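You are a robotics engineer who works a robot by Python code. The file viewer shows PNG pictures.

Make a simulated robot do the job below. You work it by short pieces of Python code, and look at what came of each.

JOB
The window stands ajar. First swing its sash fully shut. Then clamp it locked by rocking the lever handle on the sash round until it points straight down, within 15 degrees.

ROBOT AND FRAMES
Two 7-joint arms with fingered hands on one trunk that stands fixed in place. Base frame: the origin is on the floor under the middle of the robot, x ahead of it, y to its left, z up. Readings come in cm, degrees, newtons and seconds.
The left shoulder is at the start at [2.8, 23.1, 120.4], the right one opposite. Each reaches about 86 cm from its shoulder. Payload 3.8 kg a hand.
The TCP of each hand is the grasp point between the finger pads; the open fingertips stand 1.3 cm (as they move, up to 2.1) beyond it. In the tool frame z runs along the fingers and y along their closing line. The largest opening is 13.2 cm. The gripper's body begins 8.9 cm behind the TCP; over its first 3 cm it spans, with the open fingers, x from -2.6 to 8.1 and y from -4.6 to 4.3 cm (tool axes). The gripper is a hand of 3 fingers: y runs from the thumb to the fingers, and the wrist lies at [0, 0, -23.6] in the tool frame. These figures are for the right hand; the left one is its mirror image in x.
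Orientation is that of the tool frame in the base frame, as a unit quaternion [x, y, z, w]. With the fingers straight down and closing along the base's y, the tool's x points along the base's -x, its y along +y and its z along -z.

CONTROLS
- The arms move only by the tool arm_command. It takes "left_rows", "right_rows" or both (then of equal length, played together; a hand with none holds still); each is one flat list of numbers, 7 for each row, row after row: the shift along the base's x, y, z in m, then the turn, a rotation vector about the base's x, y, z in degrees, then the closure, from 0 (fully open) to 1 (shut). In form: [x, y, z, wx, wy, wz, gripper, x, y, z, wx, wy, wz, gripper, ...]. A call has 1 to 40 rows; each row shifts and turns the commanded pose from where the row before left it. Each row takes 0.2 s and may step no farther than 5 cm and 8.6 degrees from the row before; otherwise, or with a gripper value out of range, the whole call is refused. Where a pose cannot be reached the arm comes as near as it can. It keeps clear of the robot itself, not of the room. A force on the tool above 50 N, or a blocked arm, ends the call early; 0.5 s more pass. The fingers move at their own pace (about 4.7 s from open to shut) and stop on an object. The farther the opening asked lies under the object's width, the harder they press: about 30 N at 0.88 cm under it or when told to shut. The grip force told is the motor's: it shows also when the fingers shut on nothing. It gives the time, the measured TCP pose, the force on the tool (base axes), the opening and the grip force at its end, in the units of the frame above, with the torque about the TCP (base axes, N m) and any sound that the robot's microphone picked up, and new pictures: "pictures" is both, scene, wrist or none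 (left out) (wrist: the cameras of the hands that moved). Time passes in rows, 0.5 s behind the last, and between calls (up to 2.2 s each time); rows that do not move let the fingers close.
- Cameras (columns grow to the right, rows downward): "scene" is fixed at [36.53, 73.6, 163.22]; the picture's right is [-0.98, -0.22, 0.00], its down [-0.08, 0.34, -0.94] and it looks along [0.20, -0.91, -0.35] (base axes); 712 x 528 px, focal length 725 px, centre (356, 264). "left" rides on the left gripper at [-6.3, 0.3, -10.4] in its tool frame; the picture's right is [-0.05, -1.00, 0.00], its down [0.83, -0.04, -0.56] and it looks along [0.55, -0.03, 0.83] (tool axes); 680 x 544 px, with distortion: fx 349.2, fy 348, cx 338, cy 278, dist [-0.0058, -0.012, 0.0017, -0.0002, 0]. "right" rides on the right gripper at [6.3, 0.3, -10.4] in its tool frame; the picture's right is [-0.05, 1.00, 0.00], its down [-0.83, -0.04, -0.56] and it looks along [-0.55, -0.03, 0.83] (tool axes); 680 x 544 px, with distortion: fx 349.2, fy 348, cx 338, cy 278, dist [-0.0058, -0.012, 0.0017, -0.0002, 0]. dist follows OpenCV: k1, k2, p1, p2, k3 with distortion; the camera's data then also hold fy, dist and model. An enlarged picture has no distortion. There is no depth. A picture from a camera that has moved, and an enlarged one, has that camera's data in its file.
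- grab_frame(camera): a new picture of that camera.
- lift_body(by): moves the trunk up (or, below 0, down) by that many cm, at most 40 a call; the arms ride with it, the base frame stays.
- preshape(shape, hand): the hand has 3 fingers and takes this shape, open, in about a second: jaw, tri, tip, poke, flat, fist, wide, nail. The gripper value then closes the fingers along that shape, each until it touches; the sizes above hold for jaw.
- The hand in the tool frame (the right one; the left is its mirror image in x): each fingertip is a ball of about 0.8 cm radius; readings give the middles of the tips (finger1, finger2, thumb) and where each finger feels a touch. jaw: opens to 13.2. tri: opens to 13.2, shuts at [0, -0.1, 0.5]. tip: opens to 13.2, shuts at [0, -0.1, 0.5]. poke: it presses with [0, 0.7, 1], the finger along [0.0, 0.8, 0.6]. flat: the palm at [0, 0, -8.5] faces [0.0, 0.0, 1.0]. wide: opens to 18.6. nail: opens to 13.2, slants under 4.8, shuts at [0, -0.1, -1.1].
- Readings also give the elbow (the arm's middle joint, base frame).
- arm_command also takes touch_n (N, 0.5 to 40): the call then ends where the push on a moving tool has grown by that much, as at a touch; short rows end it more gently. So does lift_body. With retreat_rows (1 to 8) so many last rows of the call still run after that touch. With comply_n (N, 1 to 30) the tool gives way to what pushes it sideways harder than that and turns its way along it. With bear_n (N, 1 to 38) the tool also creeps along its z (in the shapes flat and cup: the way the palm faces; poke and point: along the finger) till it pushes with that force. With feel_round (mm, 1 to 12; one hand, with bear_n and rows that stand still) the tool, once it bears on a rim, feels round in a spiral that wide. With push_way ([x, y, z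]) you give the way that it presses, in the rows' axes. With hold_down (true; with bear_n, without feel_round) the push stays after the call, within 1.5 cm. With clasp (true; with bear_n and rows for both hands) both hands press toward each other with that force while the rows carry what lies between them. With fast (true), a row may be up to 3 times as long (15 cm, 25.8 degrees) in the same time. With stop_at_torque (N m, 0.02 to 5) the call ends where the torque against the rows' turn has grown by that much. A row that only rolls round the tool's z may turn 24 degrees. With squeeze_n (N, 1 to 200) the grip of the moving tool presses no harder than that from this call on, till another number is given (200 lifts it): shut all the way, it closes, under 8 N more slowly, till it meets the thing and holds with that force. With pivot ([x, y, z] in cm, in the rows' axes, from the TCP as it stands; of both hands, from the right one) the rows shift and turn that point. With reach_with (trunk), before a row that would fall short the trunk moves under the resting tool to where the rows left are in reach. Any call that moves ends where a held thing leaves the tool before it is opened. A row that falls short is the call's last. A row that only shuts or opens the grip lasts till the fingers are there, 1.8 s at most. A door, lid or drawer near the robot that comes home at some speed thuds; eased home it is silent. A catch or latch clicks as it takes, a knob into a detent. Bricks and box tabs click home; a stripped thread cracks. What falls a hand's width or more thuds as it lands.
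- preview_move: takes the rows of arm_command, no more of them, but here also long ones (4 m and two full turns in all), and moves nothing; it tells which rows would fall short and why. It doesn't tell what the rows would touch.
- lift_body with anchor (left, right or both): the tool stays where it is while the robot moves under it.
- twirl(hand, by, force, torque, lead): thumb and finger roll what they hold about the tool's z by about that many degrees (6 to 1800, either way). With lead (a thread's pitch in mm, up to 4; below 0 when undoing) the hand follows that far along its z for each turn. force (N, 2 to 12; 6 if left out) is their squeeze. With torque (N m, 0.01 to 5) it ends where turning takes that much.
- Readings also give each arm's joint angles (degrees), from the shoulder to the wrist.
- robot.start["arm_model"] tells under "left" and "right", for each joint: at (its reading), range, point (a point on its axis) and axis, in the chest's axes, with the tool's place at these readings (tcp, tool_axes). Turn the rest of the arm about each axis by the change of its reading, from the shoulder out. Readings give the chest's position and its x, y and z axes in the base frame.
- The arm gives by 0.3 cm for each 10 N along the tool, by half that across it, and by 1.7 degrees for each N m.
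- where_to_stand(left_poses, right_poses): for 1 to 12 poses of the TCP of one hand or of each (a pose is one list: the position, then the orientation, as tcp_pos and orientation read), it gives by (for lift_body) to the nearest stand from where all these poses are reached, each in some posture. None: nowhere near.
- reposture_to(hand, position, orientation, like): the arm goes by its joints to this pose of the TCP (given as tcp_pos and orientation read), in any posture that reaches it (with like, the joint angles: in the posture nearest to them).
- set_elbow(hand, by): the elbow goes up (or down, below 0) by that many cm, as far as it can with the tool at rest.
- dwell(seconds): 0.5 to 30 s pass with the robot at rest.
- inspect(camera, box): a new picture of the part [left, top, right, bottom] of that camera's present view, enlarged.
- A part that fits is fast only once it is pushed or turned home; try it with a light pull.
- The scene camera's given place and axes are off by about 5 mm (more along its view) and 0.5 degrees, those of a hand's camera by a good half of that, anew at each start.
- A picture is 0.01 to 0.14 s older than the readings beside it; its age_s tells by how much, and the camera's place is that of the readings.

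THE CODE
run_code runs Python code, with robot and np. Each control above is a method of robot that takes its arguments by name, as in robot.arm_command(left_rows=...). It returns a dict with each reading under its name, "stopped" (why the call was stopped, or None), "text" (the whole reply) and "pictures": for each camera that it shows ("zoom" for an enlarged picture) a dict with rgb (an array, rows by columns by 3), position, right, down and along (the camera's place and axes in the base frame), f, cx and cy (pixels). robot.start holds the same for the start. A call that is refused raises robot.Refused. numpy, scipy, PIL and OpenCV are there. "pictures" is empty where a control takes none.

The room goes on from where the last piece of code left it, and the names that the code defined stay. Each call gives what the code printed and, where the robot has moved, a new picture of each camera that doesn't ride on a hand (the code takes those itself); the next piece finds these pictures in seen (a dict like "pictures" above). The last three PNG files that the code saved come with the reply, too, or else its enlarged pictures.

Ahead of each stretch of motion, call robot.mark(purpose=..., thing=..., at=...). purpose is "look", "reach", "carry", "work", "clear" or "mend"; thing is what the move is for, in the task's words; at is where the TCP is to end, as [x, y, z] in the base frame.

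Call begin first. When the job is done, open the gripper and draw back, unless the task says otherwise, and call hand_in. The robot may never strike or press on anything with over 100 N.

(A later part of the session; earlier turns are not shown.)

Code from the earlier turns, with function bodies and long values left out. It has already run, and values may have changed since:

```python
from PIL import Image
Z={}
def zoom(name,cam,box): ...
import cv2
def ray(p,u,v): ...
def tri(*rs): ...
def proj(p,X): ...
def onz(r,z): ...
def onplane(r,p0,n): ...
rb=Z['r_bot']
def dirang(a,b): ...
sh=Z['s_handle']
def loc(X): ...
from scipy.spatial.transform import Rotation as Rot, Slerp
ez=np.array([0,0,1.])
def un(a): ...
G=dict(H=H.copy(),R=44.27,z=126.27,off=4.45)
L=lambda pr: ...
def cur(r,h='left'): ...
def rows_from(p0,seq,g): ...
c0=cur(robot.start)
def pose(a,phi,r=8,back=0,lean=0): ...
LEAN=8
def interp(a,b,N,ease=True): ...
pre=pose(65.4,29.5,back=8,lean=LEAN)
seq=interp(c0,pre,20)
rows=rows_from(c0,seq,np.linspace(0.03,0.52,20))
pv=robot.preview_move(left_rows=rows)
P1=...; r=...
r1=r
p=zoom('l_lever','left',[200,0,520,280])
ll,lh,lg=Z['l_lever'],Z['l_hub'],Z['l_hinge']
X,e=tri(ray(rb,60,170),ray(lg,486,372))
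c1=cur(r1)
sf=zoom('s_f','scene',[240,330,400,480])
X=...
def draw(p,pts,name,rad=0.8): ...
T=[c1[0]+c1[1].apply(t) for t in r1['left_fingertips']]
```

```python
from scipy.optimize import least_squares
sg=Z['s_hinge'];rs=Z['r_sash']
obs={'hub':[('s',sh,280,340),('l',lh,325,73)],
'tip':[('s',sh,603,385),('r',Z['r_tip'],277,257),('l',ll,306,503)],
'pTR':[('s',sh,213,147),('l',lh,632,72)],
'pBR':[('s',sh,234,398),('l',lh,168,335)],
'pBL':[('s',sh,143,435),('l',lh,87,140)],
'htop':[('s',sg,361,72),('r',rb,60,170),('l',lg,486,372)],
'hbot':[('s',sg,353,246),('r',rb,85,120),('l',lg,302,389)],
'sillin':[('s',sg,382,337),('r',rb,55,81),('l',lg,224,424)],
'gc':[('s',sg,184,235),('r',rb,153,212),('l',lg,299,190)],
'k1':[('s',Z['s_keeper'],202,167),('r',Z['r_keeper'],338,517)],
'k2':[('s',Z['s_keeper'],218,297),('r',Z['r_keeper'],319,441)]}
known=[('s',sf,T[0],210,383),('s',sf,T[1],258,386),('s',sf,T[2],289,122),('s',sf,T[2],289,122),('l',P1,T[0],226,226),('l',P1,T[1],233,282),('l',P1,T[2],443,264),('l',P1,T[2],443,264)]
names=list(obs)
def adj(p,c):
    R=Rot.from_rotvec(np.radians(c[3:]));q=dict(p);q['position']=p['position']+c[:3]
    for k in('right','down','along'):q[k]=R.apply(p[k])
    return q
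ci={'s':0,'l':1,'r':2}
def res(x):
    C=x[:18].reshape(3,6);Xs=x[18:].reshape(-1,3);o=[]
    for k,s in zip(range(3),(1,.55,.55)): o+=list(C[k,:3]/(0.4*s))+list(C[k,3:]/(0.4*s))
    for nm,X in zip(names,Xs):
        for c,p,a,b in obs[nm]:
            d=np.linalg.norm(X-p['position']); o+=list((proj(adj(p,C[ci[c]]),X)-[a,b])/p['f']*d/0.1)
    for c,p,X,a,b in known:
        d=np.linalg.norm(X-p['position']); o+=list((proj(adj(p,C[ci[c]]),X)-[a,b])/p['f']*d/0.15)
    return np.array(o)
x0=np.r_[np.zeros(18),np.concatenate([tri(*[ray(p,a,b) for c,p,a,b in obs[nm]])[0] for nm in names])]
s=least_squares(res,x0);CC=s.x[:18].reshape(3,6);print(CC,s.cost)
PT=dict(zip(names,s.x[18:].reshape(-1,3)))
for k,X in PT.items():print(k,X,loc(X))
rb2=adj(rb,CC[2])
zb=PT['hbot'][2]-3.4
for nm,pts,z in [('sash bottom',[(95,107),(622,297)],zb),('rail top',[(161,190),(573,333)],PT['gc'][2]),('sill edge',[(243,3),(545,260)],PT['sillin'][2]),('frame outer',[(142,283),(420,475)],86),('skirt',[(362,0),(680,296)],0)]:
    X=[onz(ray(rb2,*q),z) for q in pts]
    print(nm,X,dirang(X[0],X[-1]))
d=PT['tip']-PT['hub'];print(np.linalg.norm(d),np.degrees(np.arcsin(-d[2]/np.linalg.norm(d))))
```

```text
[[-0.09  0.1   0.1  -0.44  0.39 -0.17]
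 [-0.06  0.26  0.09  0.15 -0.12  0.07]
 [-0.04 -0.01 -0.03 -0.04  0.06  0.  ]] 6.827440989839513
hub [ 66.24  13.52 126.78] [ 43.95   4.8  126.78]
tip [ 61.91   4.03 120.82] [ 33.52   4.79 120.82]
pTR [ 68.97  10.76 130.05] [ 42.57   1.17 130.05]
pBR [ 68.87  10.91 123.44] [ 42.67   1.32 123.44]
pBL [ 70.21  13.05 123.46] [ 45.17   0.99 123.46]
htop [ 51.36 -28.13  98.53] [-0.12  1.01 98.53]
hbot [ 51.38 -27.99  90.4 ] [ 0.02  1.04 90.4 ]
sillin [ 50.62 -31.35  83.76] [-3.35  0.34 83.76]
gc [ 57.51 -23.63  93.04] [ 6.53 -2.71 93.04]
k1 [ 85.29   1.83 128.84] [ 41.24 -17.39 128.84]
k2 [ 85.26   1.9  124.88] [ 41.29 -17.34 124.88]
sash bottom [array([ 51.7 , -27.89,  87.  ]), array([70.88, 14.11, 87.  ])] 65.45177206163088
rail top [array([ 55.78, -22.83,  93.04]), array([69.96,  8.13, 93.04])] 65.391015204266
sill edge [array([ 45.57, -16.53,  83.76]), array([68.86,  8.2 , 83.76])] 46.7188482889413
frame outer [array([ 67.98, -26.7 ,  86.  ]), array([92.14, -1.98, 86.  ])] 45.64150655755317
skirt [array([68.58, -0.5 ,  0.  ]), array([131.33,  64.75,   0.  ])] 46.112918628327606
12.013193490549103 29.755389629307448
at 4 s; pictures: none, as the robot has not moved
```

```python
G.update(H=np.array([51.37,-28.06,0]),R=44.0,z=126.8,off=3.8)
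print(pose(65.4,30,r=0)[0],pose(65.4,30,r=12)[0])
BACK=0.35
g=pose(65.4,30,back=BACK,lean=LEAN);print(g[0])
seq=interp(c1,g,9)
rows=rows_from(c1,seq,np.linspace(0.54,0.72,9))+[0,0,0,0,0,0,1.0]*2
robot.mark(purpose='reach',thing='lever handle',at=[float(v) for v in g[0]])
def show(r):
    print('\n'.join(l for l in r['text'].split('\n') if not l.startswith('right_')))
r=robot.arm_command(left_rows=rows,pictures='wrist');show(r);r2=r
P2=r['pictures']['left'];Image.fromarray(P2['rgb']).save('l2.png')
zoom('s_g','scene',[140,310,340,460]);
```

```text
[ 66.23  13.53 126.8 ] [ 61.91   4.08 120.8 ]
[ 63.02   7.35 122.84]
t: 8.3
left_tcp_pos: [63.12, 7.28, 122.9]
left_orientation: [-0.248, 0.708, -0.427, 0.505]
left_force: [1.7, -0.7, 0.0]
left_mean force: [1.06, -0.77, 0.59]
left_wrist_torque: [0.03, 0.02, 0.03]
left_gripper_width: 1.38
left_gripper_force: 30.1
left_shape: jaw
left_fingertips: [[-1.11, 1.45, 0.46], [1.18, 1.43, 0.5], [0.03, -1.29, 0.24]]
left_touch: [[-1.22, 1.0, 0.55], [1.11, 0.96, 0.55], [-0.01, -0.7, 0.42]]
left_joint angles: [113.7, 66.1, -90.5, 114.1, -162.2, 47.2, 67.6]
left_elbow: [27.96, 42.05, 130.54]
left joints allow a turn about the tool's z of: [240.0, -180.0]
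trunk travel left (down, up): [-46.7, 1.4]
chest position: [-0.53, -0.04, 117.18]
chest axes: [[0.9822, 0.0, -0.1878], [0.0, 1.0, 0.0001], [0.1878, -0.0001, 0.9822]]
s_g (528, 712, 3) {'position': array([ 36.53,  73.6 , 163.22]), 'right': array([-0.98, -0.22,  0.  ]), 'down': array([-0.08,  0.34, -0.94]), 'along': array([ 0.2 , -0.91, -0.35]), 'f': 2553.2, 'cx': 764.3, 'cy': -161.9, 'age_s': 0.052}
at 8 s; pictures: scene, l2.png, s_g.png
```

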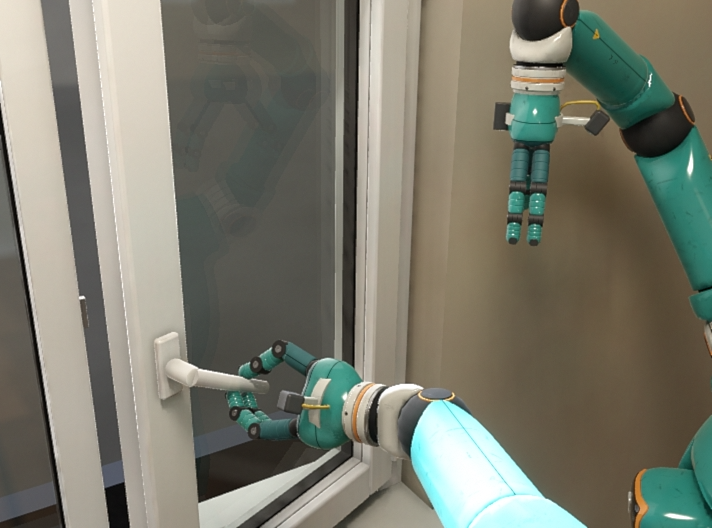

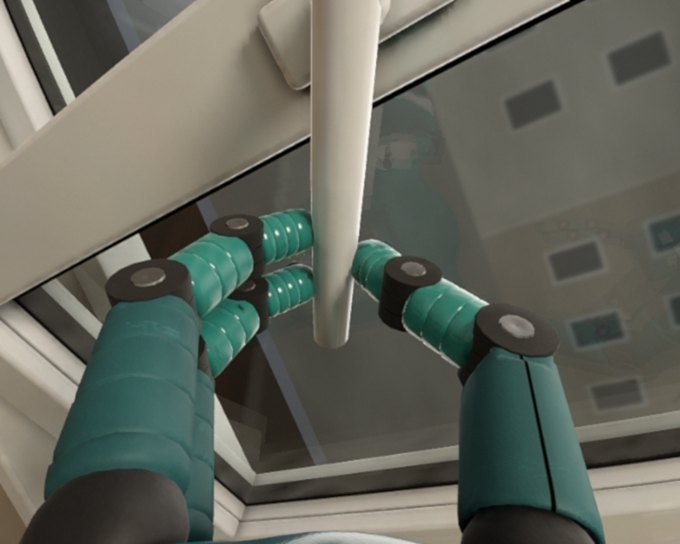

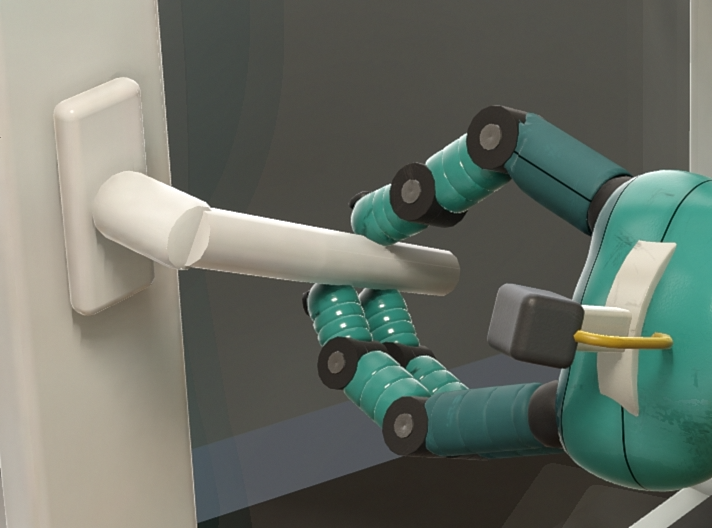

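```python
def about(c,pt,axis,deg):
    R=Rot.from_rotvec(np.array(axis)*np.radians(deg)); return pt+R.apply(c[0]-pt),R*c[1]
c2=cur(r2)
angs=np.r_[np.linspace(0,17,18)[1:],np.linspace(17,21,11)[1:]]
seq=[about(c2,G['H'],ez,-a) for a in angs]
robot.mark(purpose='work',thing='window sash',at=[float(v) for v in about(c2,G['H'],ez,-19.6)[0]])
r=robot.arm_command(left_rows=rows_from(c2,seq,1.0),touch_n=14,pictures='wrist');show(r);r3=r
c3=cur(r3);print('swung',dirang(G['H'],c3[0])-dirang(G['H'],c2[0]))
P3=r['pictures']['left'];Image.fromarray(P3['rgb']).save('l3.png')
zoom('s_g3','scene',[40,260,280,440]);
```

```text
t: 14.6
left_tcp_pos: [73.37, 2.09, 122.89]
left_orientation: [-0.131, 0.737, -0.504, 0.43]
left_force: [-4.6, 4.1, -0.7]
left_wrist_torque: [0.04, 0.0, 0.05]
left_gripper_width: 1.42
left_gripper_force: 30.3
left_shape: jaw
left_fingertips: [[-1.23, 1.53, 0.37], [1.21, 1.48, 0.46], [0.03, -1.29, 0.24]]
left_touch: [[-1.27, 0.94, 0.53], [1.16, 1.01, 0.51], [-0.07, -0.74, 0.42]]
left_joint angles: [108.3, 52.1, -88.1, 76.4, -137.1, 6.6, 34.1]
left_elbow: [32.48, 36.03, 127.32]
left joints allow a turn about the tool's z of: [230.0, -250.0]
trunk travel left (down, up): [-46.8, 1.4]
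chest position: [-0.57, 0.03, 117.31]
chest axes: [[0.9825, -0.0001, -0.1864], [0.0, 1.0, -0.0005], [0.1864, 0.0005, 0.9825]]
stopped in row 24 (left hand): the force on the tool changed by as much as was asked; the commanded pose now lies on the row's line, as far along as the tool got
swung -17.726501777319548
s_g3 (528, 712, 3) {'position': array([ 36.53,  73.6 , 163.22]), 'right': array([-0.98, -0.22,  0.  ]), 'down': array([-0.08,  0.34, -0.94]), 'along': array([ 0.2 , -0.91, -0.35]), 'f': 2127.6, 'cx': 930.9, 'cy': 11.7, 'age_s': 0.071}
at 15 s; pictures: scene, l3.png, s_g3.png
```

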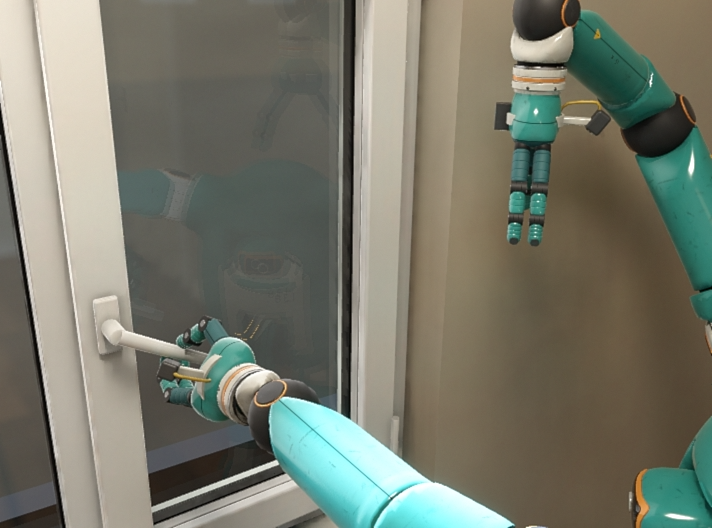

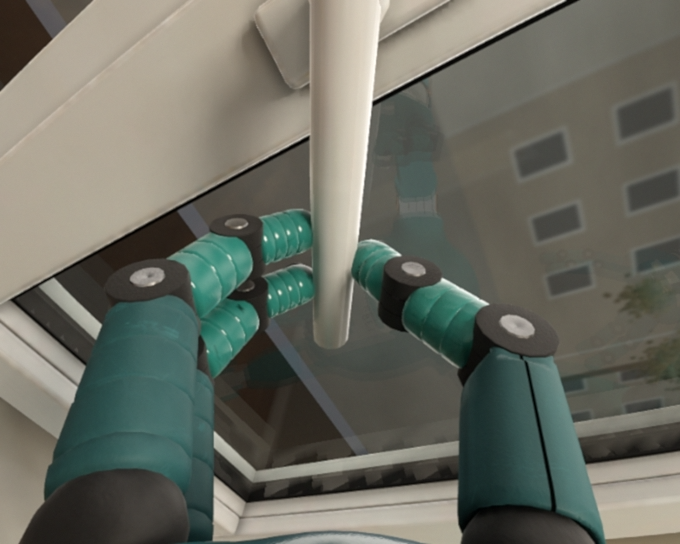

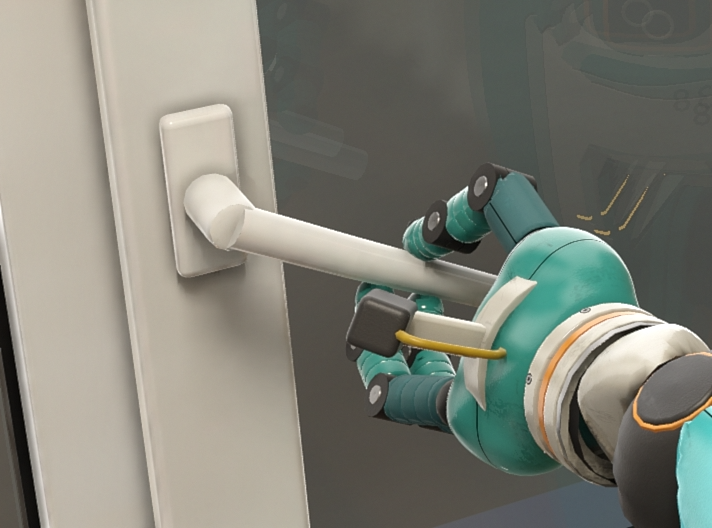

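```python
zoom('r_bot3','right',[230,160,500,376]);zoom('r_stile3','right',[380,320,560,544]);zoom('l_edge3','left',[0,0,250,200]);
```

```text
r_bot3 (545, 680, 3) {'position': array([ 28.08, -13.53, 149.03]), 'right': array([0.05, 1.  , 0.  ]), 'down': array([ 0.83, -0.04,  0.56]), 'along': array([ 0.56, -0.03, -0.83]), 'f': 875.3, 'cx': 271.6, 'cy': 298.6, 'age_s': 0.036}
r_stile3 (545, 680, 3) {'position': array([ 28.08, -13.53, 149.03]), 'right': array([0.05, 1.  , 0.  ]), 'down': array([ 0.83, -0.04,  0.56]), 'along': array([ 0.56, -0.03, -0.83]), 'f': 833.0, 'cx': 20.6, 'cy': -100.5, 'age_s': 0.036}
l_edge3 (545, 680, 3) {'position': array([ 69.15,  12.73, 127.2 ]), 'right': array([-0.21, -0.42,  0.88]), 'down': array([-0.93, -0.19, -0.31]), 'along': array([ 0.3 , -0.89, -0.35]), 'f': 881.3, 'cx': 899.5, 'cy': 743.2, 'age_s': 0.03}
at 15 s; pictures: r_bot3.png, r_stile3.png, l_edge3.png
```

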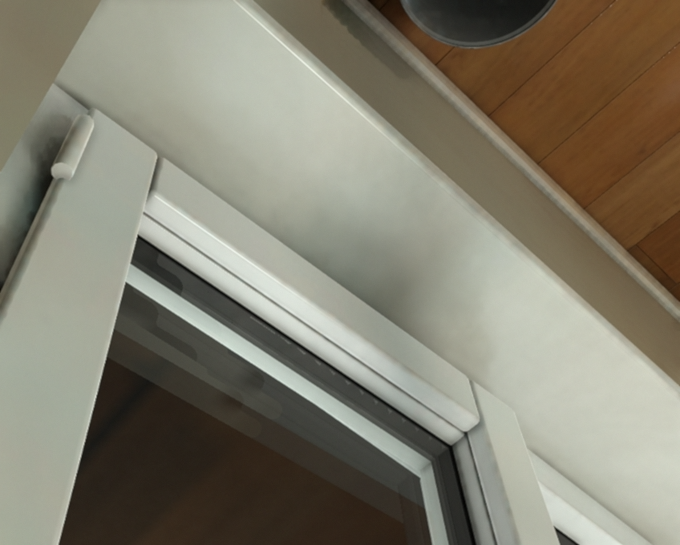

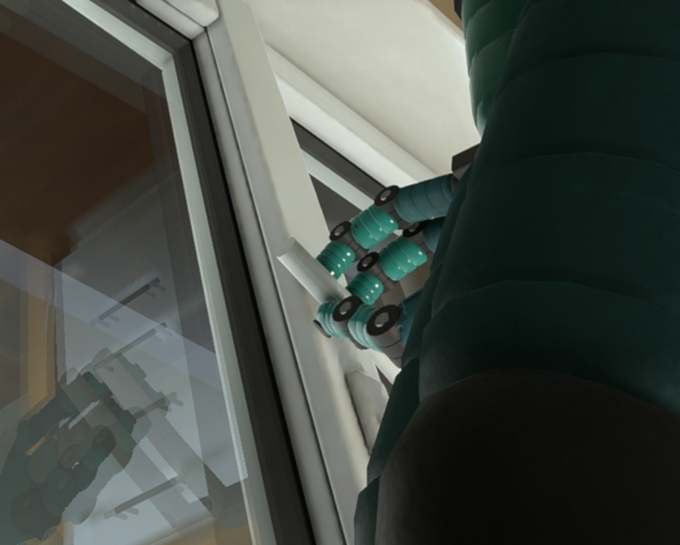

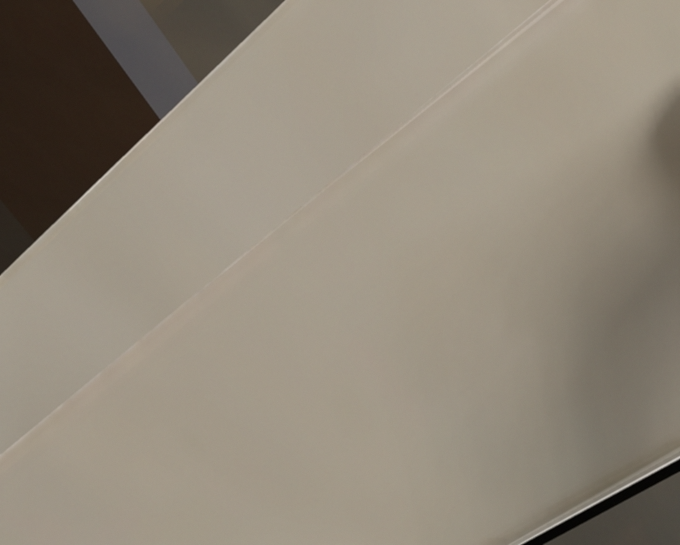

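```python
from scipy.ndimage import map_coordinates, gaussian_filter
def edge(p,a,b,w=4,sign=0):
    im=gaussian_filter(p['rgb'].astype(float).mean(2),0.8);a=np.array(a,float);b=np.array(b,float)
    t=(b-a)/np.linalg.norm(b-a);nn=np.array([-t[1],t[0]]);ss=np.arange(-w,w+.01,.2);Q=[]
    for f in np.linspace(0,1,60):
        c=a+(b-a)*f;q=c+ss[:,None]*nn;v=np.gradient(map_coordinates(im,[q[:,1],q[:,0]],order=3))
        k=np.argmax(np.abs(v) if sign==0 else sign*v);Q.append(q[k])
    vx,vy,x0,y0=cv2.fitLine(np.array(Q,np.float32),cv2.DIST_HUBER,0.5,0.01,0.01).ravel()
    d=np.array([vx,vy]);o=np.array([x0,y0]);e=(np.array(Q)-o)@np.array([-vy,vx])
    return o+d*((a-o)@d),o+d*((b-o)@d),np.median(np.abs(e))
def eang(p,a,b,**k):
    A_,B_,e=edge(p,a,b,**k);return round(dirang(onz(ray(p,*A_),85),onz(ray(p,*B_),85)),2),round(e,2)
p=Z['r_bot3']
print('sill',eang(p,(262,8),(670,377),sign=1,w=6))
print('skirt',eang(p,(378,9),(670,288),sign=1,w=5))
print('sash gasket',eang(p,(145,239),(445,442),sign=-1))
print('sash spacer',eang(p,(138,268),(425,458),sign=1))
print('before: gasket',eang(rb,(160,214),(550,348),sign=-1),'frame outer',eang(rb,(150,288),(410,468),sign=-1))
```

```text
sill (np.float64(45.17), np.float64(0.04))
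skirt (np.float64(45.2), np.float64(0.08))
sash gasket (np.float64(47.38), np.float64(0.04))
sash spacer (np.float64(47.36), np.float64(0.06))
before: gasket (np.float64(65.16), np.float64(0.04)) frame outer (np.float64(45.17), np.float64(0.05))
at 15 s; pictures: none, as the robot has not moved
```

```python
seq=[about(c3,G['H'],ez,-a) for a in np.linspace(0,2.6,8)[1:]]
robot.mark(purpose='work',thing='window sash',at=[float(v) for v in seq[-1][0]])
r=robot.arm_command(left_rows=rows_from(c3,seq,1.0),touch_n=30,pictures='wrist');show(r);r4=r
cmd4=seq[-1]
c4=cur(r4);print('swung',dirang(G['H'],c4[0])-dirang(G['H'],c2[0]),cmd4[0])
P4=r['pictures']['left'];Image.fromarray(P4['rgb']).save('l4.png')
p=zoom('r_bot4','right',[230,160,500,376])
print('sill',eang(p,(262,8),(670,377),sign=1,w=6))
print('sash gasket',eang(p,(143,241),(432,452),sign=-1,w=12))
```

```text
t: 17.0
left_tcp_pos: [74.76, 0.91, 123.07]
left_orientation: [-0.111, 0.739, -0.518, 0.416]
left_force: [0.7, 0.0, -0.3]
left_wrist_torque: [-0.01, 0.0, -0.04]
left_gripper_width: 0.0
left_gripper_force: 27.6
left_shape: jaw
left_fingertips: [[-1.14, 0.51, 0.42], [1.15, 0.39, 0.46], [-0.05, -0.41, 0.25]]
left_joint angles: [113.7, 48.1, -98.6, 68.5, -132.4, -3.4, 36.0]
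left_elbow: [32.96, 33.6, 128.95]
left joints allow a turn about the tool's z of: [230.0, -160.0]
trunk travel left (down, up): [-46.8, 1.4]
chest position: [-0.56, 0.02, 117.31]
chest axes: [[0.9825, -0.0001, -0.1863], [0.0, 1.0, -0.0004], [0.1863, 0.0004, 0.9825]]
stopped in row 7 (left hand): the held thing left the tool; the commanded pose is now the measured one
swung -20.525790496000383 [ 74.72   1.06 122.89]
r_bot4 (545, 680, 3) {'position': array([ 28.06, -13.53, 149.06]), 'right': array([0.05, 1.  , 0.  ]), 'down': array([ 0.83, -0.04,  0.56]), 'along': array([ 0.56, -0.03, -0.83]), 'f': 875.3, 'cx': 271.6, 'cy': 298.6, 'age_s': 0.045}
sill (np.float64(45.18), np.float64(0.05))
sash gasket (np.float64(42.36), np.float64(5.21))
at 17 s; pictures: scene, l4.png, r_bot4.png
```

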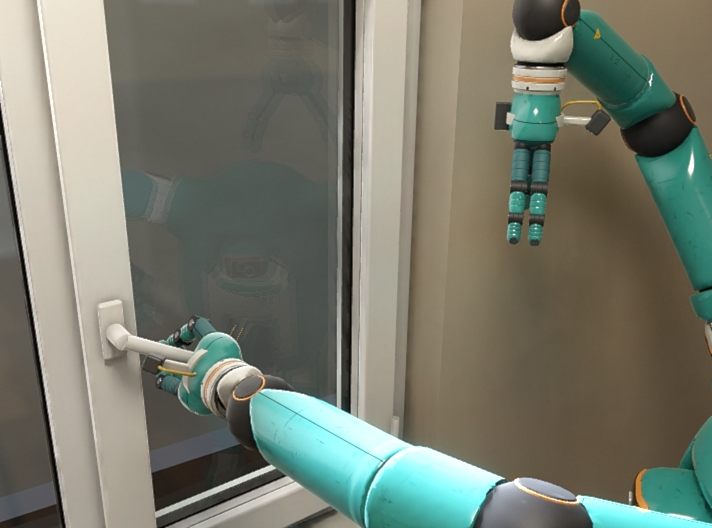

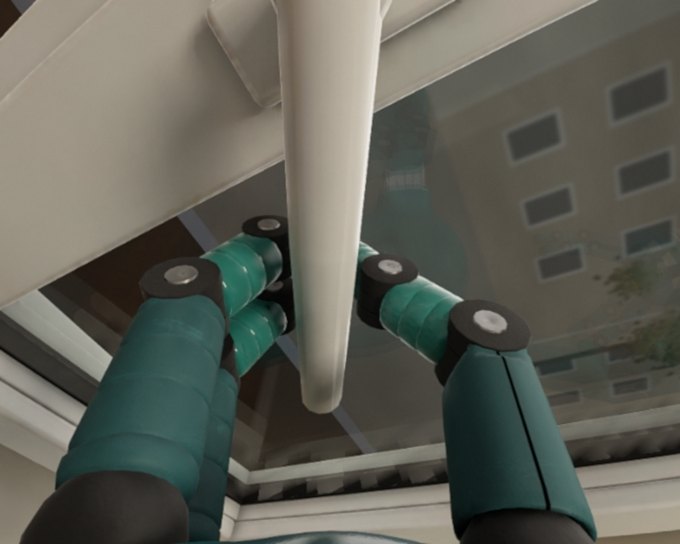

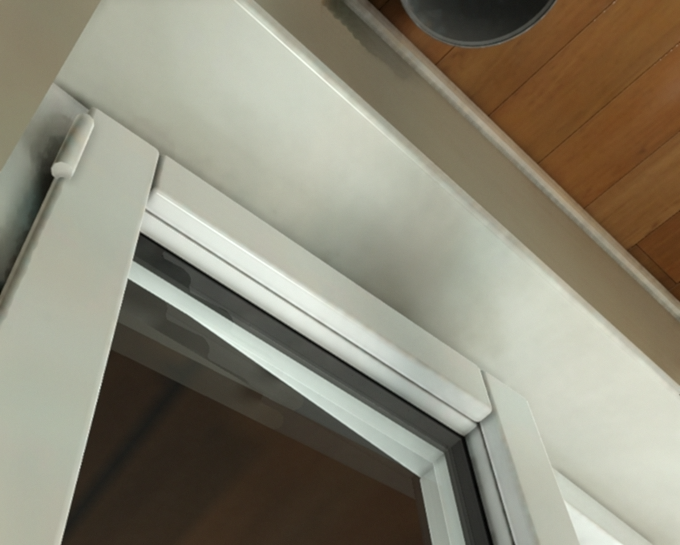

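```python
p=Z['r_bot4']
print('sash gasket',eang(p,(148,236),(456,432),sign=-1,w=4), eang(p,(140,264),(436,448),sign=1,w=4))
zoom('s_g4','scene',[70,280,230,400]);zoom('r_g4','right',[420,390,540,486]);
def lever_pts(a,phi): return [pose(a,phi,r=k)[0] for k in (0,4,8,12)]
for nm,P,a in (('P2',P2,65.4),('P3',P3,47.6),('P4',P4,49.4)):
    print(nm,[proj(adj(P,CC[1]*0),X) for X in lever_pts(a,30)])
```

```text
sash gasket (np.float64(49.36), np.float64(0.05)) (np.float64(49.35), np.float64(0.05))
s_g4 (528, 712, 3) {'position': array([ 36.53,  73.6 , 163.22]), 'right': array([-0.98, -0.22,  0.  ]), 'down': array([-0.08,  0.34, -0.94]), 'along': array([ 0.2 , -0.91, -0.35]), 'f': 3191.5, 'cx': 1262.4, 'cy': -70.4, 'age_s': 0.047}
r_g4 (545, 680, 3) {'position': array([ 28.06, -13.53, 149.06]), 'right': array([0.05, 1.  , 0.  ]), 'down': array([ 0.83, -0.04,  0.56]), 'along': array([ 0.56, -0.03, -0.83]), 'f': 1947.6, 'cx': -456.9, 'cy': -626.4, 'age_s': 0.045}
P2 [array([348.53, -32.31]), array([339.78, 144.33]), array([334.05, 260.36]), array([330.05, 341.35])]
P3 [array([345.08, -34.43]), array([337.21, 143.14]), array([332.11, 258.83]), array([328.57, 339.14])]
P4 [array([334.44, -45.63]), array([327.94, 195.56]), array([324.62, 321.51]), array([322.6 , 397.96])]
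at 17 s; pictures: s_g4.png, r_g4.png
```

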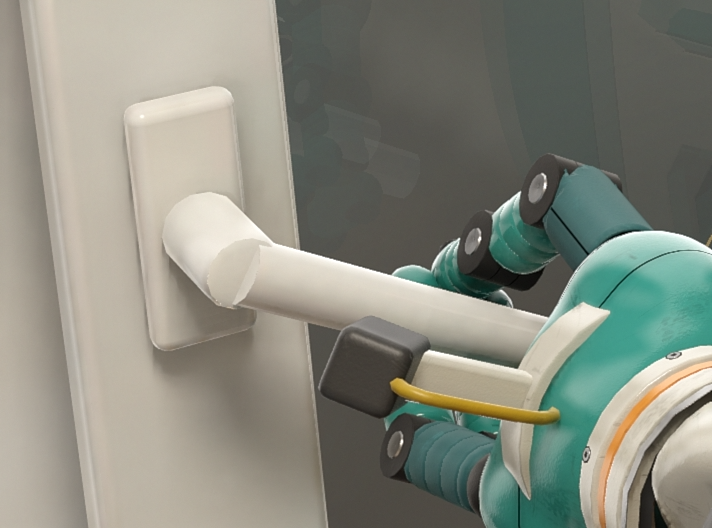

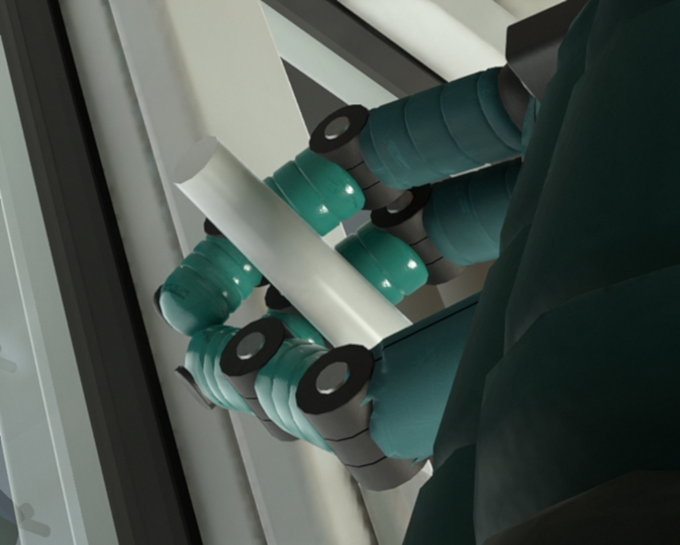

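```python
g5=about(c2,G['H'],ez,-15.8); g5=(g5[0]+g5[1].apply([0,0.1,-1.05]),g5[1])
print(c4[1].inv().apply(g5[0]-c4[0]))
robot.mark(purpose='mend',thing='lever handle',at=[float(v) for v in g5[0]])
GV=0.975
rows=[0,0,0,0,0,0,0.8]+rows_from(c4,interp(c4,g5,5),0.8)+[0,0,0,0,0,0,GV]
r=robot.arm_command(left_rows=rows,pictures='wrist');show(r);r5=r;c5=cur(r)
Image.fromarray(r['pictures']['left']['rgb']).save('l5.png')
def sash_open(save=None):
    p=robot.inspect(camera='right',box=[230,160,500,376])['pictures']['zoom']
    w=eang(p,(262,8),(670,377),sign=1,w=6)[0]
    # gasket line of the measured 47.37 picture, turned about the hinge
    p3=Z['r_bot3'];E=[onz(ray(p3,*q),93.0) for q in edge(p3,(145,239),(445,442),sign=-1)[:2]]
    im=gaussian_filter(p['rgb'].astype(float).mean(2),0.8);best=[]
    for a in np.arange(-3,6,0.1):
        R=Rot.from_rotvec([0,0,np.radians(a)]);q=[proj(p,G['H']+R.apply(X-G['H'])) for X in E]
        pts=np.linspace(q[0],q[1],50);best.append(((map_coordinates(im,[pts[:,1]-2,pts[:,0]],order=1)-map_coordinates(im,[pts[:,1]+2,pts[:,0]],order=1)).mean(),a,q))
    b=max(best,key=lambda t:t[0]);e=eang(p,*b[2],sign=-1,w=3)
    if save: Image.fromarray(p['rgb']).save(save)
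    return round(e[0]-w,2),round(b[1]+2.2,2),e[1]
print('open by',sash_open())
zoom('r_g5','right',[420,390,540,486]);zoom('s_g5','scene',[110,290,270,410]);
```

```text
[ 0.63  0.33 -4.06]
t: 21.2
left_tcp_pos: [71.74, 3.37, 122.91]
left_orientation: [-0.151, 0.736, -0.491, 0.441]
left_force: [-0.3, 1.2, -0.6]
left_wrist_torque: [0.02, 0.0, 0.0]
left_gripper_width: 0.41
left_gripper_force: 4.9
left_shape: jaw
left_fingertips: [[-1.26, 0.8, 0.41], [1.21, 0.84, 0.33], [0.02, -0.77, 0.22]]
left_touch: [[-1.41, 0.55, 1.32], [0.84, 0.7, 1.33], [0.03, -0.37, 0.96]]
left_joint angles: [103.0, 55.7, -78.9, 84.8, -141.2, 16.1, 33.5]
left_elbow: [31.7, 38.82, 125.2]
left joints allow a turn about the tool's z of: [230.0, -240.0]
trunk travel left (down, up): [-46.8, 1.4]
chest position: [-0.48, 0.04, 117.33]
chest axes: [[0.9823, 0.0, -0.1871], [0.0, 1.0, -0.0002], [0.1871, 0.0002, 0.9823]]
open by (np.float64(3.48), np.float64(3.7), np.float64(0.05))
r_g5 (545, 680, 3) {'position': array([ 28.12, -13.64, 148.95]), 'right': array([0.05, 1.  , 0.  ]), 'down': array([ 0.83, -0.04,  0.56]), 'along': array([ 0.56, -0.03, -0.83]), 'f': 1947.6, 'cx': -456.9, 'cy': -626.4, 'age_s': 0.038}
s_g5 (528, 712, 3) {'position': array([ 36.53,  73.6 , 163.22]), 'right': array([-0.98, -0.22,  0.  ]), 'down': array([-0.08,  0.34, -0.94]), 'along': array([ 0.2 , -0.91, -0.35]), 'f': 3191.5, 'cx': 1086.4, 'cy': -114.4, 'age_s': 0.107}
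at 21 s; pictures: scene, l5.png, r_g5.png, s_g5.png
```

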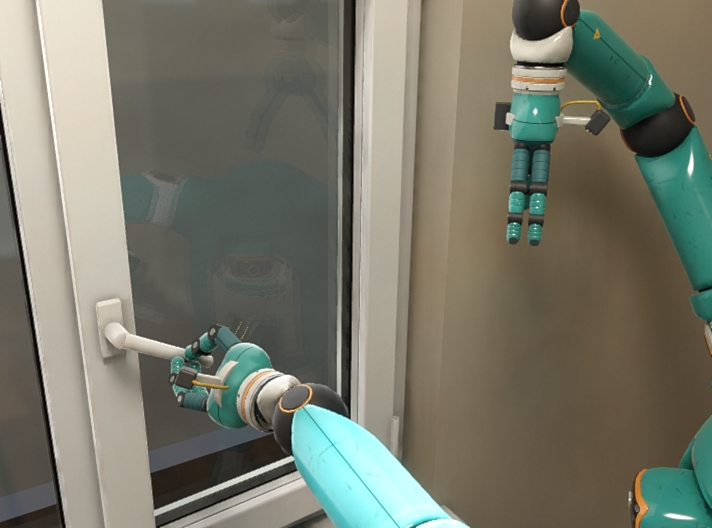

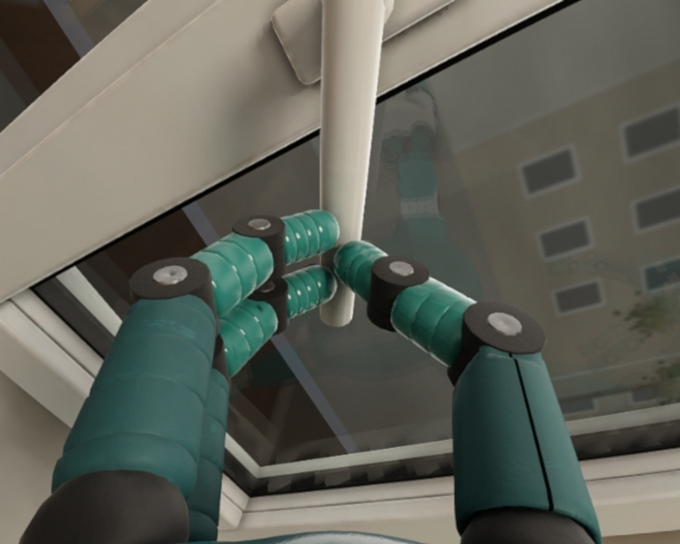

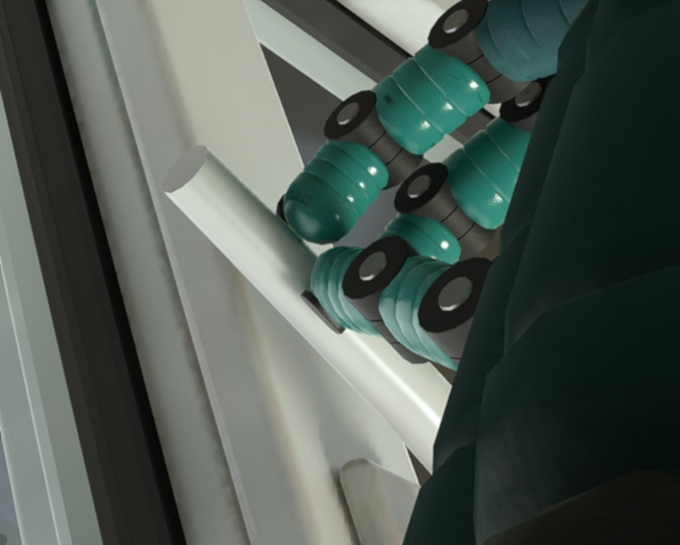

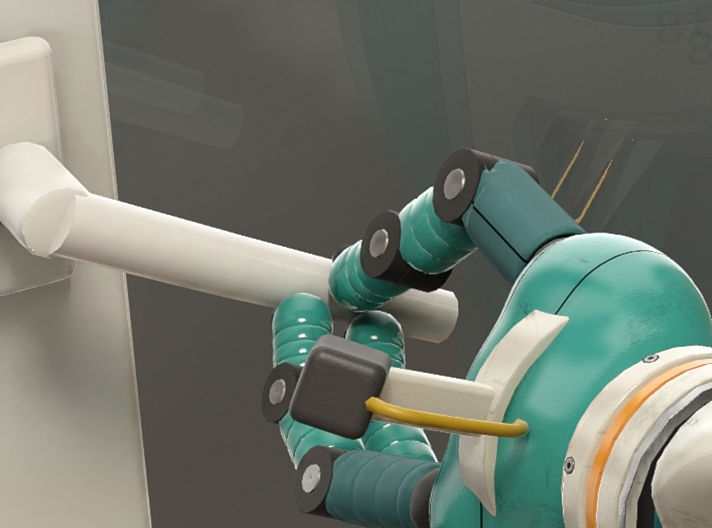

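```python
seq=[about(c5,G['H'],ez,-a) for a in np.linspace(0,2.7,6)[1:]]
robot.mark(purpose='work',thing='window sash',at=[float(v) for v in seq[-1][0]])
r=robot.arm_command(left_rows=rows_from(c5,seq,GV),touch_n=32,pictures='wrist');show(r);r6=r
cmd6=seq[-1];c6=cur(r);print('hand swung',dirang(G['H'],c6[0])-dirang(G['H'],c5[0]),cmd6[0])
Image.fromarray(r['pictures']['left']['rgb']).save('l6.png')
print('open by',sash_open())
zoom('r_g6','right',[420,390,540,486]);
```

```text
t: 23.0
left_tcp_pos: [72.39, 2.89, 122.92]
left_orientation: [-0.135, 0.74, -0.499, 0.431]
left_force: [-3.4, 3.3, 0.1]
left_wrist_torque: [0.0, 0.02, 0.02]
left_gripper_width: 0.23
left_gripper_force: 0.1
left_shape: jaw
left_fingertips: [[-1.15, 1.11, 0.56], [1.22, 1.21, 0.65], [-0.08, -1.17, 0.55]]
left_touch: [[-1.2, 0.58, 1.0], [1.11, 0.58, 1.06], [0.01, -0.65, 1.03]]
left_joint angles: [106.7, 54.3, -84.9, 80.0, -135.3, 9.5, 30.7]
left_elbow: [32.03, 37.6, 126.73]
left joints allow a turn about the tool's z of: [230.0, -250.0]
trunk travel left (down, up): [-46.8, 1.3]
chest position: [-0.55, 0.12, 117.21]
chest axes: [[0.9825, -0.0001, -0.1864], [0.0, 1.0, -0.0005], [0.1864, 0.0005, 0.9825]]
stopped in row 5 (left hand): the held thing left the tool; the commanded pose is now the measured one
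hand swung -1.2352251060436785 [ 73.2    2.38 122.91]
open by (np.float64(2.18), np.float64(2.8), np.float64(0.05))
r_g6 (545, 680, 3) {'position': array([ 27.97, -13.41, 148.89]), 'right': array([0.05, 1.  , 0.  ]), 'down': array([ 0.83, -0.04,  0.56]), 'along': array([ 0.56, -0.03, -0.83]), 'f': 1947.6, 'cx': -456.9, 'cy': -626.4, 'age_s': 0.032}
at 23 s; pictures: scene, l6.png, r_g6.png
```

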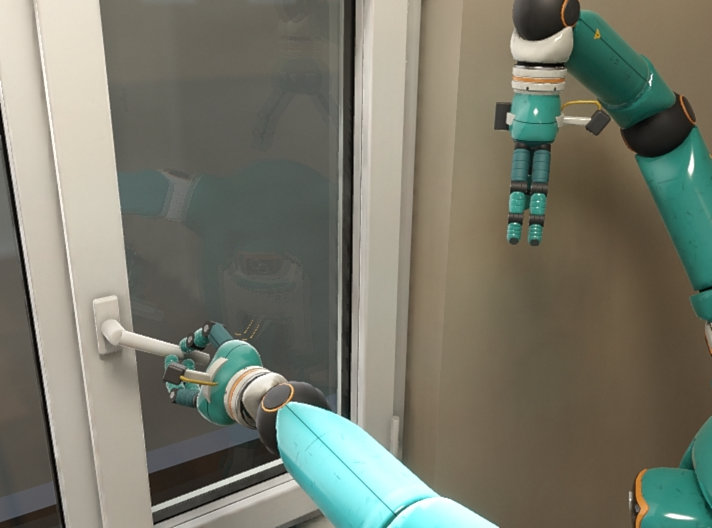

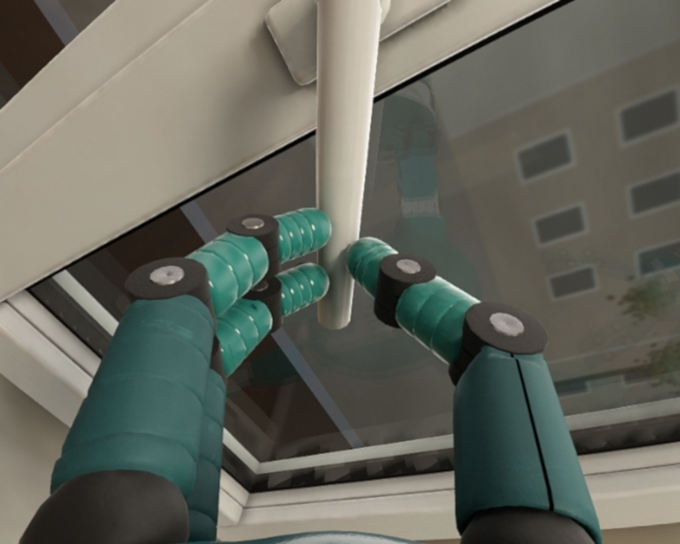

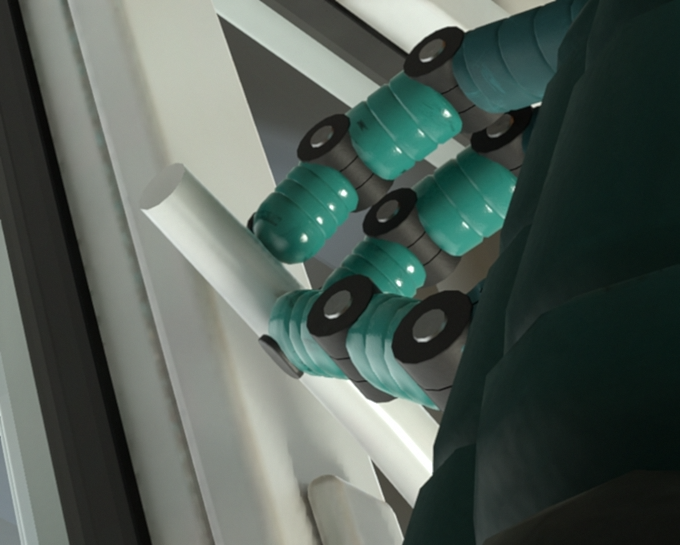

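```python
seq=[about(c6,G['H'],ez,-a) for a in (0.3,0.6,0.9,1.1,1.1,1.1,1.1)]
robot.mark(purpose='work',thing='window sash',at=[float(v) for v in seq[-1][0]])
r=robot.arm_command(left_rows=rows_from(c6,seq,1.0),touch_n=32,pictures='wrist');show(r);r7=r
cmd7=seq[-1];c7=cur(r);print('hand swung',dirang(G['H'],c7[0])-dirang(G['H'],c6[0]),cmd7[0])
Image.fromarray(r['pictures']['left']['rgb']).save('l7.png')
print('open by',sash_open())
zoom('r_g7','right',[420,390,540,486]);
```

```text
t: 24.5
left_tcp_pos: [72.57, 2.64, 123.11]
left_orientation: [-0.128, 0.74, -0.503, 0.427]
left_force: [-14.7, 8.4, 0.2]
left_mean force: [-14.81, 9.5, 0.26]
left_wrist_torque: [0.0, 0.05, 0.06]
left_gripper_width: 0.39
left_gripper_force: 4.8
left_shape: jaw
left_fingertips: [[-1.22, 1.06, 0.38], [1.18, 0.99, 0.47], [-0.04, -0.96, 0.37]]
left_touch: [[-1.21, 0.76, 1.0], [1.02, 0.69, 1.06], [-0.06, -0.61, 0.91]]
left_joint angles: [108.3, 53.8, -88.0, 78.4, -133.0, 6.7, 30.0]
left_elbow: [32.26, 37.13, 127.6]
left joints allow a turn about the tool's z of: [230.0, -250.0]
trunk travel left (down, up): [-46.8, 1.3]
chest position: [-0.78, 0.08, 117.16]
chest axes: [[0.9827, -0.0002, -0.185], [0.0, 1.0, -0.0013], [0.185, 0.0012, 0.9827]]
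hand swung -0.4443878487492938 [ 72.98   2.48 122.92]
open by (np.float64(2.18), np.float64(2.4), np.float64(0.05))
r_g7 (545, 680, 3) {'position': array([ 27.92, -13.4 , 149.1 ]), 'right': array([0.05, 1.  , 0.  ]), 'down': array([ 0.83, -0.04,  0.56]), 'along': array([ 0.56, -0.03, -0.83]), 'f': 1947.6, 'cx': -456.9, 'cy': -626.4, 'age_s': 0.012}
at 25 s; pictures: scene, l7.png, r_g7.png
```

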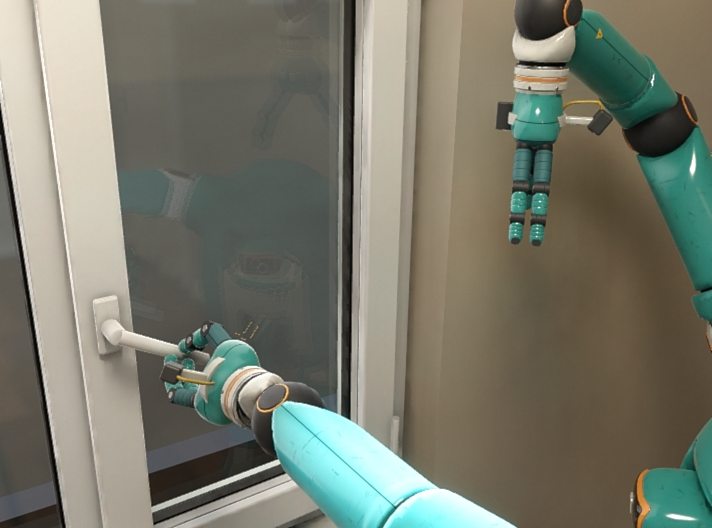

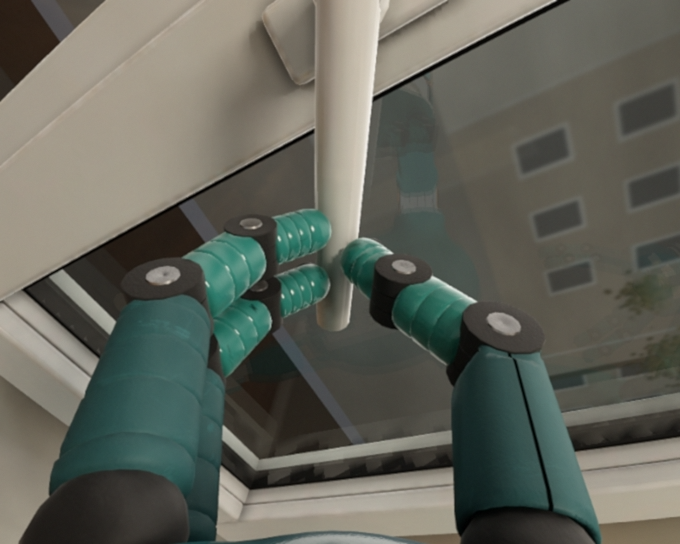

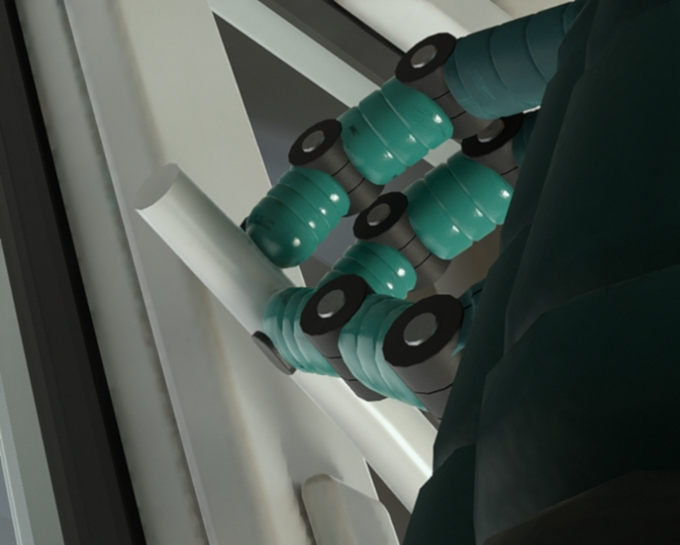

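```python
zoom('s_gap','scene',[30,270,150,360]);zoom('l_gap','left',[100,0,300,120]);zoom('r_gap','right',[400,430,560,544]);
```

```text
s_gap (528, 712, 3) {'position': array([ 36.53,  73.6 , 163.22]), 'right': array([-0.98, -0.22,  0.  ]), 'down': array([-0.08,  0.34, -0.94]), 'along': array([ 0.2 , -0.91, -0.35]), 'f': 4255.3, 'cx': 1916.5, 'cy': -35.2, 'age_s': 0.081}
l_gap (545, 680, 3) {'position': array([ 68.56,  13.43, 127.31]), 'right': array([-0.21, -0.43,  0.88]), 'down': array([-0.93, -0.18, -0.31]), 'along': array([ 0.29, -0.89, -0.36]), 'f': 1152.4, 'cx': 805.6, 'cy': 975.9, 'age_s': 0.04}
r_gap (545, 680, 3) {'position': array([ 27.92, -13.4 , 149.1 ]), 'right': array([0.05, 1.  , 0.  ]), 'down': array([ 0.83, -0.04,  0.56]), 'along': array([ 0.56, -0.03, -0.83]), 'f': 1450.5, 'cx': -257.7, 'cy': -606.3, 'age_s': 0.012}
at 25 s; pictures: s_gap.png, l_gap.png, r_gap.png
```

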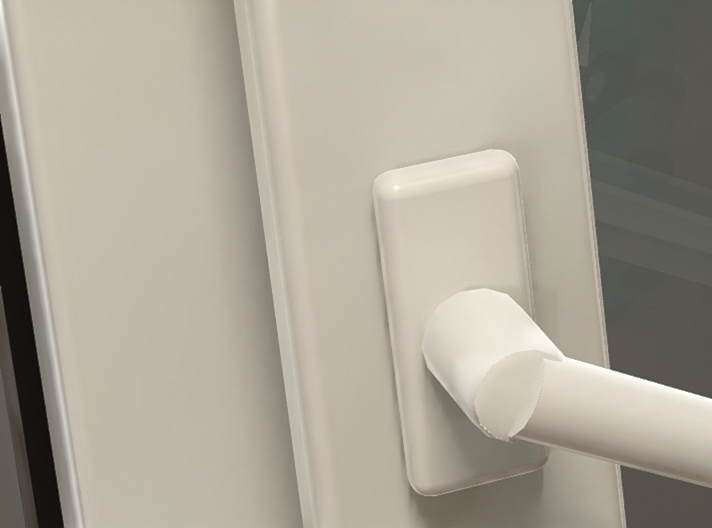

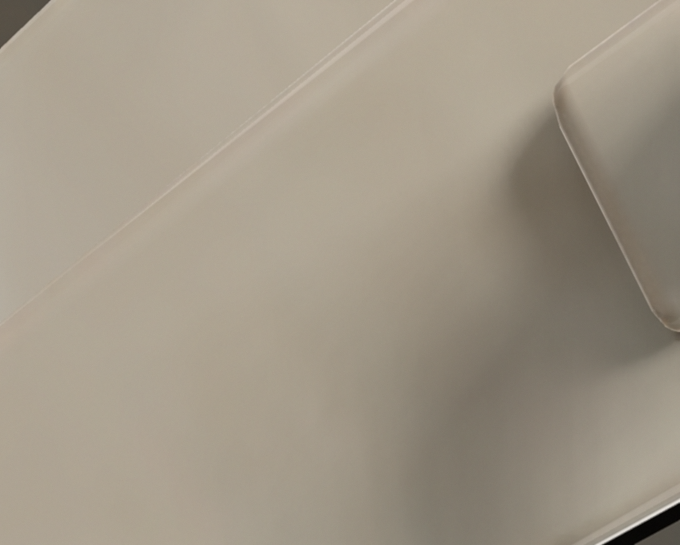

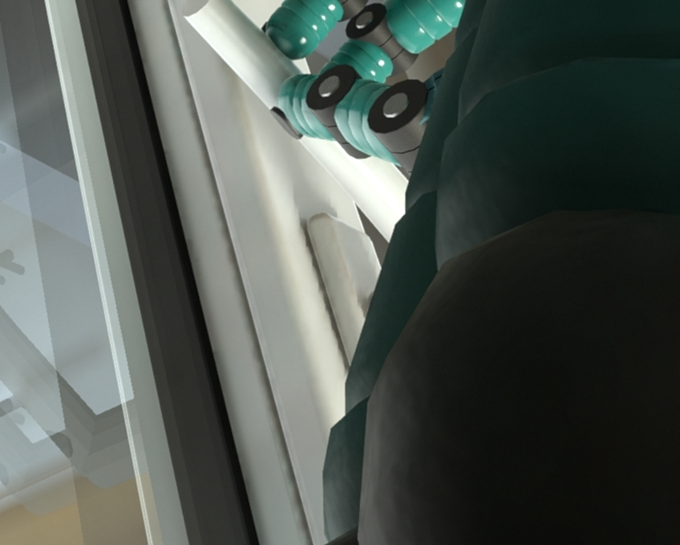

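```python
g8=(c3[0]+c3[1].apply([0,0.1,-0.1]),c3[1])
print(cmd7[1].inv().apply(g8[0]-cmd7[0]))
robot.mark(purpose='mend',thing='lever handle',at=[float(v) for v in g8[0]])
rows=[0,0,0,0,0,0,0.85]+rows_from(cmd7,[g8],0.85)+[0,0,0,0,0,0,1.0]
r=robot.arm_command(left_rows=rows,pictures='wrist');show(r);r8=r;c8=cur(r)
Image.fromarray(r['pictures']['left']['rgb']).save('l8.png')
print('open by',sash_open())
def hub(a): uu,nn=un(a); return G['H']+G['R']*uu+G['z']*ez+G['off']*nn,nn
if r['left_gripper_force']>15 and r['left_gripper_width']>1.0:
    hp,nn=hub(47.6)
    seq=[about(g8,hp,nn,a) for a in np.linspace(0,29,11)[1:]]
    robot.mark(purpose='work',thing='lever handle',at=[float(v) for v in seq[-1][0]])
    r=robot.arm_command(left_rows=rows_from(g8,seq,1.0),touch_n=18,pictures='wrist');show(r);r9=r;c9=cur(r);cmd9=seq[-1]
    print(cmd9[0],np.degrees((c9[1]*c8[1].inv()).as_rotvec())@nn)
    Image.fromarray(r['pictures']['left']['rgb']).save('l9.png')
    print('open by',sash_open())
    zoom('s_g9','scene',[70,270,270,420]);
```

```text
[0.02 0.04 0.45]
t: 27.9
left_tcp_pos: [73.46, 2.02, 122.74]
left_orientation: [-0.132, 0.737, -0.505, 0.428]
left_force: [-0.1, -1.4, -0.8]
left_wrist_torque: [0.0, 0.01, 0.03]
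left_gripper_width: 1.34
left_gripper_force: 30.0
left_shape: jaw
left_fingertips: [[-1.23, 1.32, 0.56], [1.22, 1.27, 0.37], [0.09, -1.42, 0.22]]
left_touch: [[-1.07, 0.74, 0.32], [1.23, 0.89, 0.36], [-0.13, -0.92, 0.17]]
left_joint angles: [107.1, 51.9, -86.2, 76.3, -133.4, 7.3, 29.5]
left_elbow: [32.39, 36.14, 126.8]
left joints allow a turn about the tool's z of: [230.0, -250.0]
trunk travel left (down, up): [-46.8, 1.4]
chest position: [-0.53, -0.06, 117.2]
chest axes: [[0.9824, 0.0, -0.1868], [0.0, 1.0, 0.0002], [0.1868, -0.0002, 0.9824]]
open by (np.float64(2.41), np.float64(2.7), np.float64(0.05))
t: 29.5
left_tcp_pos: [73.35, 2.02, 123.18]
left_orientation: [-0.185, 0.733, -0.532, 0.381]
left_force: [0.4, 1.4, -7.1]
left_wrist_torque: [0.24, 0.05, 0.04]
left_gripper_width: 1.34
left_gripper_force: 29.7
left_shape: jaw
left_fingertips: [[-1.22, 1.53, 0.53], [1.21, 1.89, 0.57], [-0.03, -0.92, 0.26]]
left_touch: [[-1.08, 1.07, 0.49], [1.15, 1.39, 0.39], [-0.1, -0.52, 0.21]]
left_joint angles: [110.9, 52.2, -91.3, 75.8, -124.1, 5.2, 32.4]
left_elbow: [32.47, 35.85, 128.28]
left joints allow a turn about the tool's z of: [250.0, -240.0]
trunk travel left (down, up): [-46.7, 1.4]
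chest position: [-0.5, 0.01, 117.47]
chest axes: [[0.9824, -0.0001, -0.1869], [0.0, 1.0, -0.0003], [0.1869, 0.0003, 0.9824]]
stopped in row 5 (left hand): the force on the tool changed by as much as was asked; the commanded pose now lies on the row's line, as far along as the tool got
[ 72.59   1.41 126.64] 8.651096677972461
open by (np.float64(2.57), np.float64(2.8), np.float64(0.05))
s_g9 (528, 712, 3) {'position': array([ 36.53,  73.6 , 163.22]), 'right': array([-0.98, -0.22,  0.  ]), 'down': array([-0.08,  0.34, -0.94]), 'along': array([ 0.2 , -0.91, -0.35]), 'f': 2553.2, 'cx': 1010.7, 'cy': -21.1, 'age_s': 0.079}
at 29 s; pictures: scene, l8.png, l9.png, s_g9.png
```

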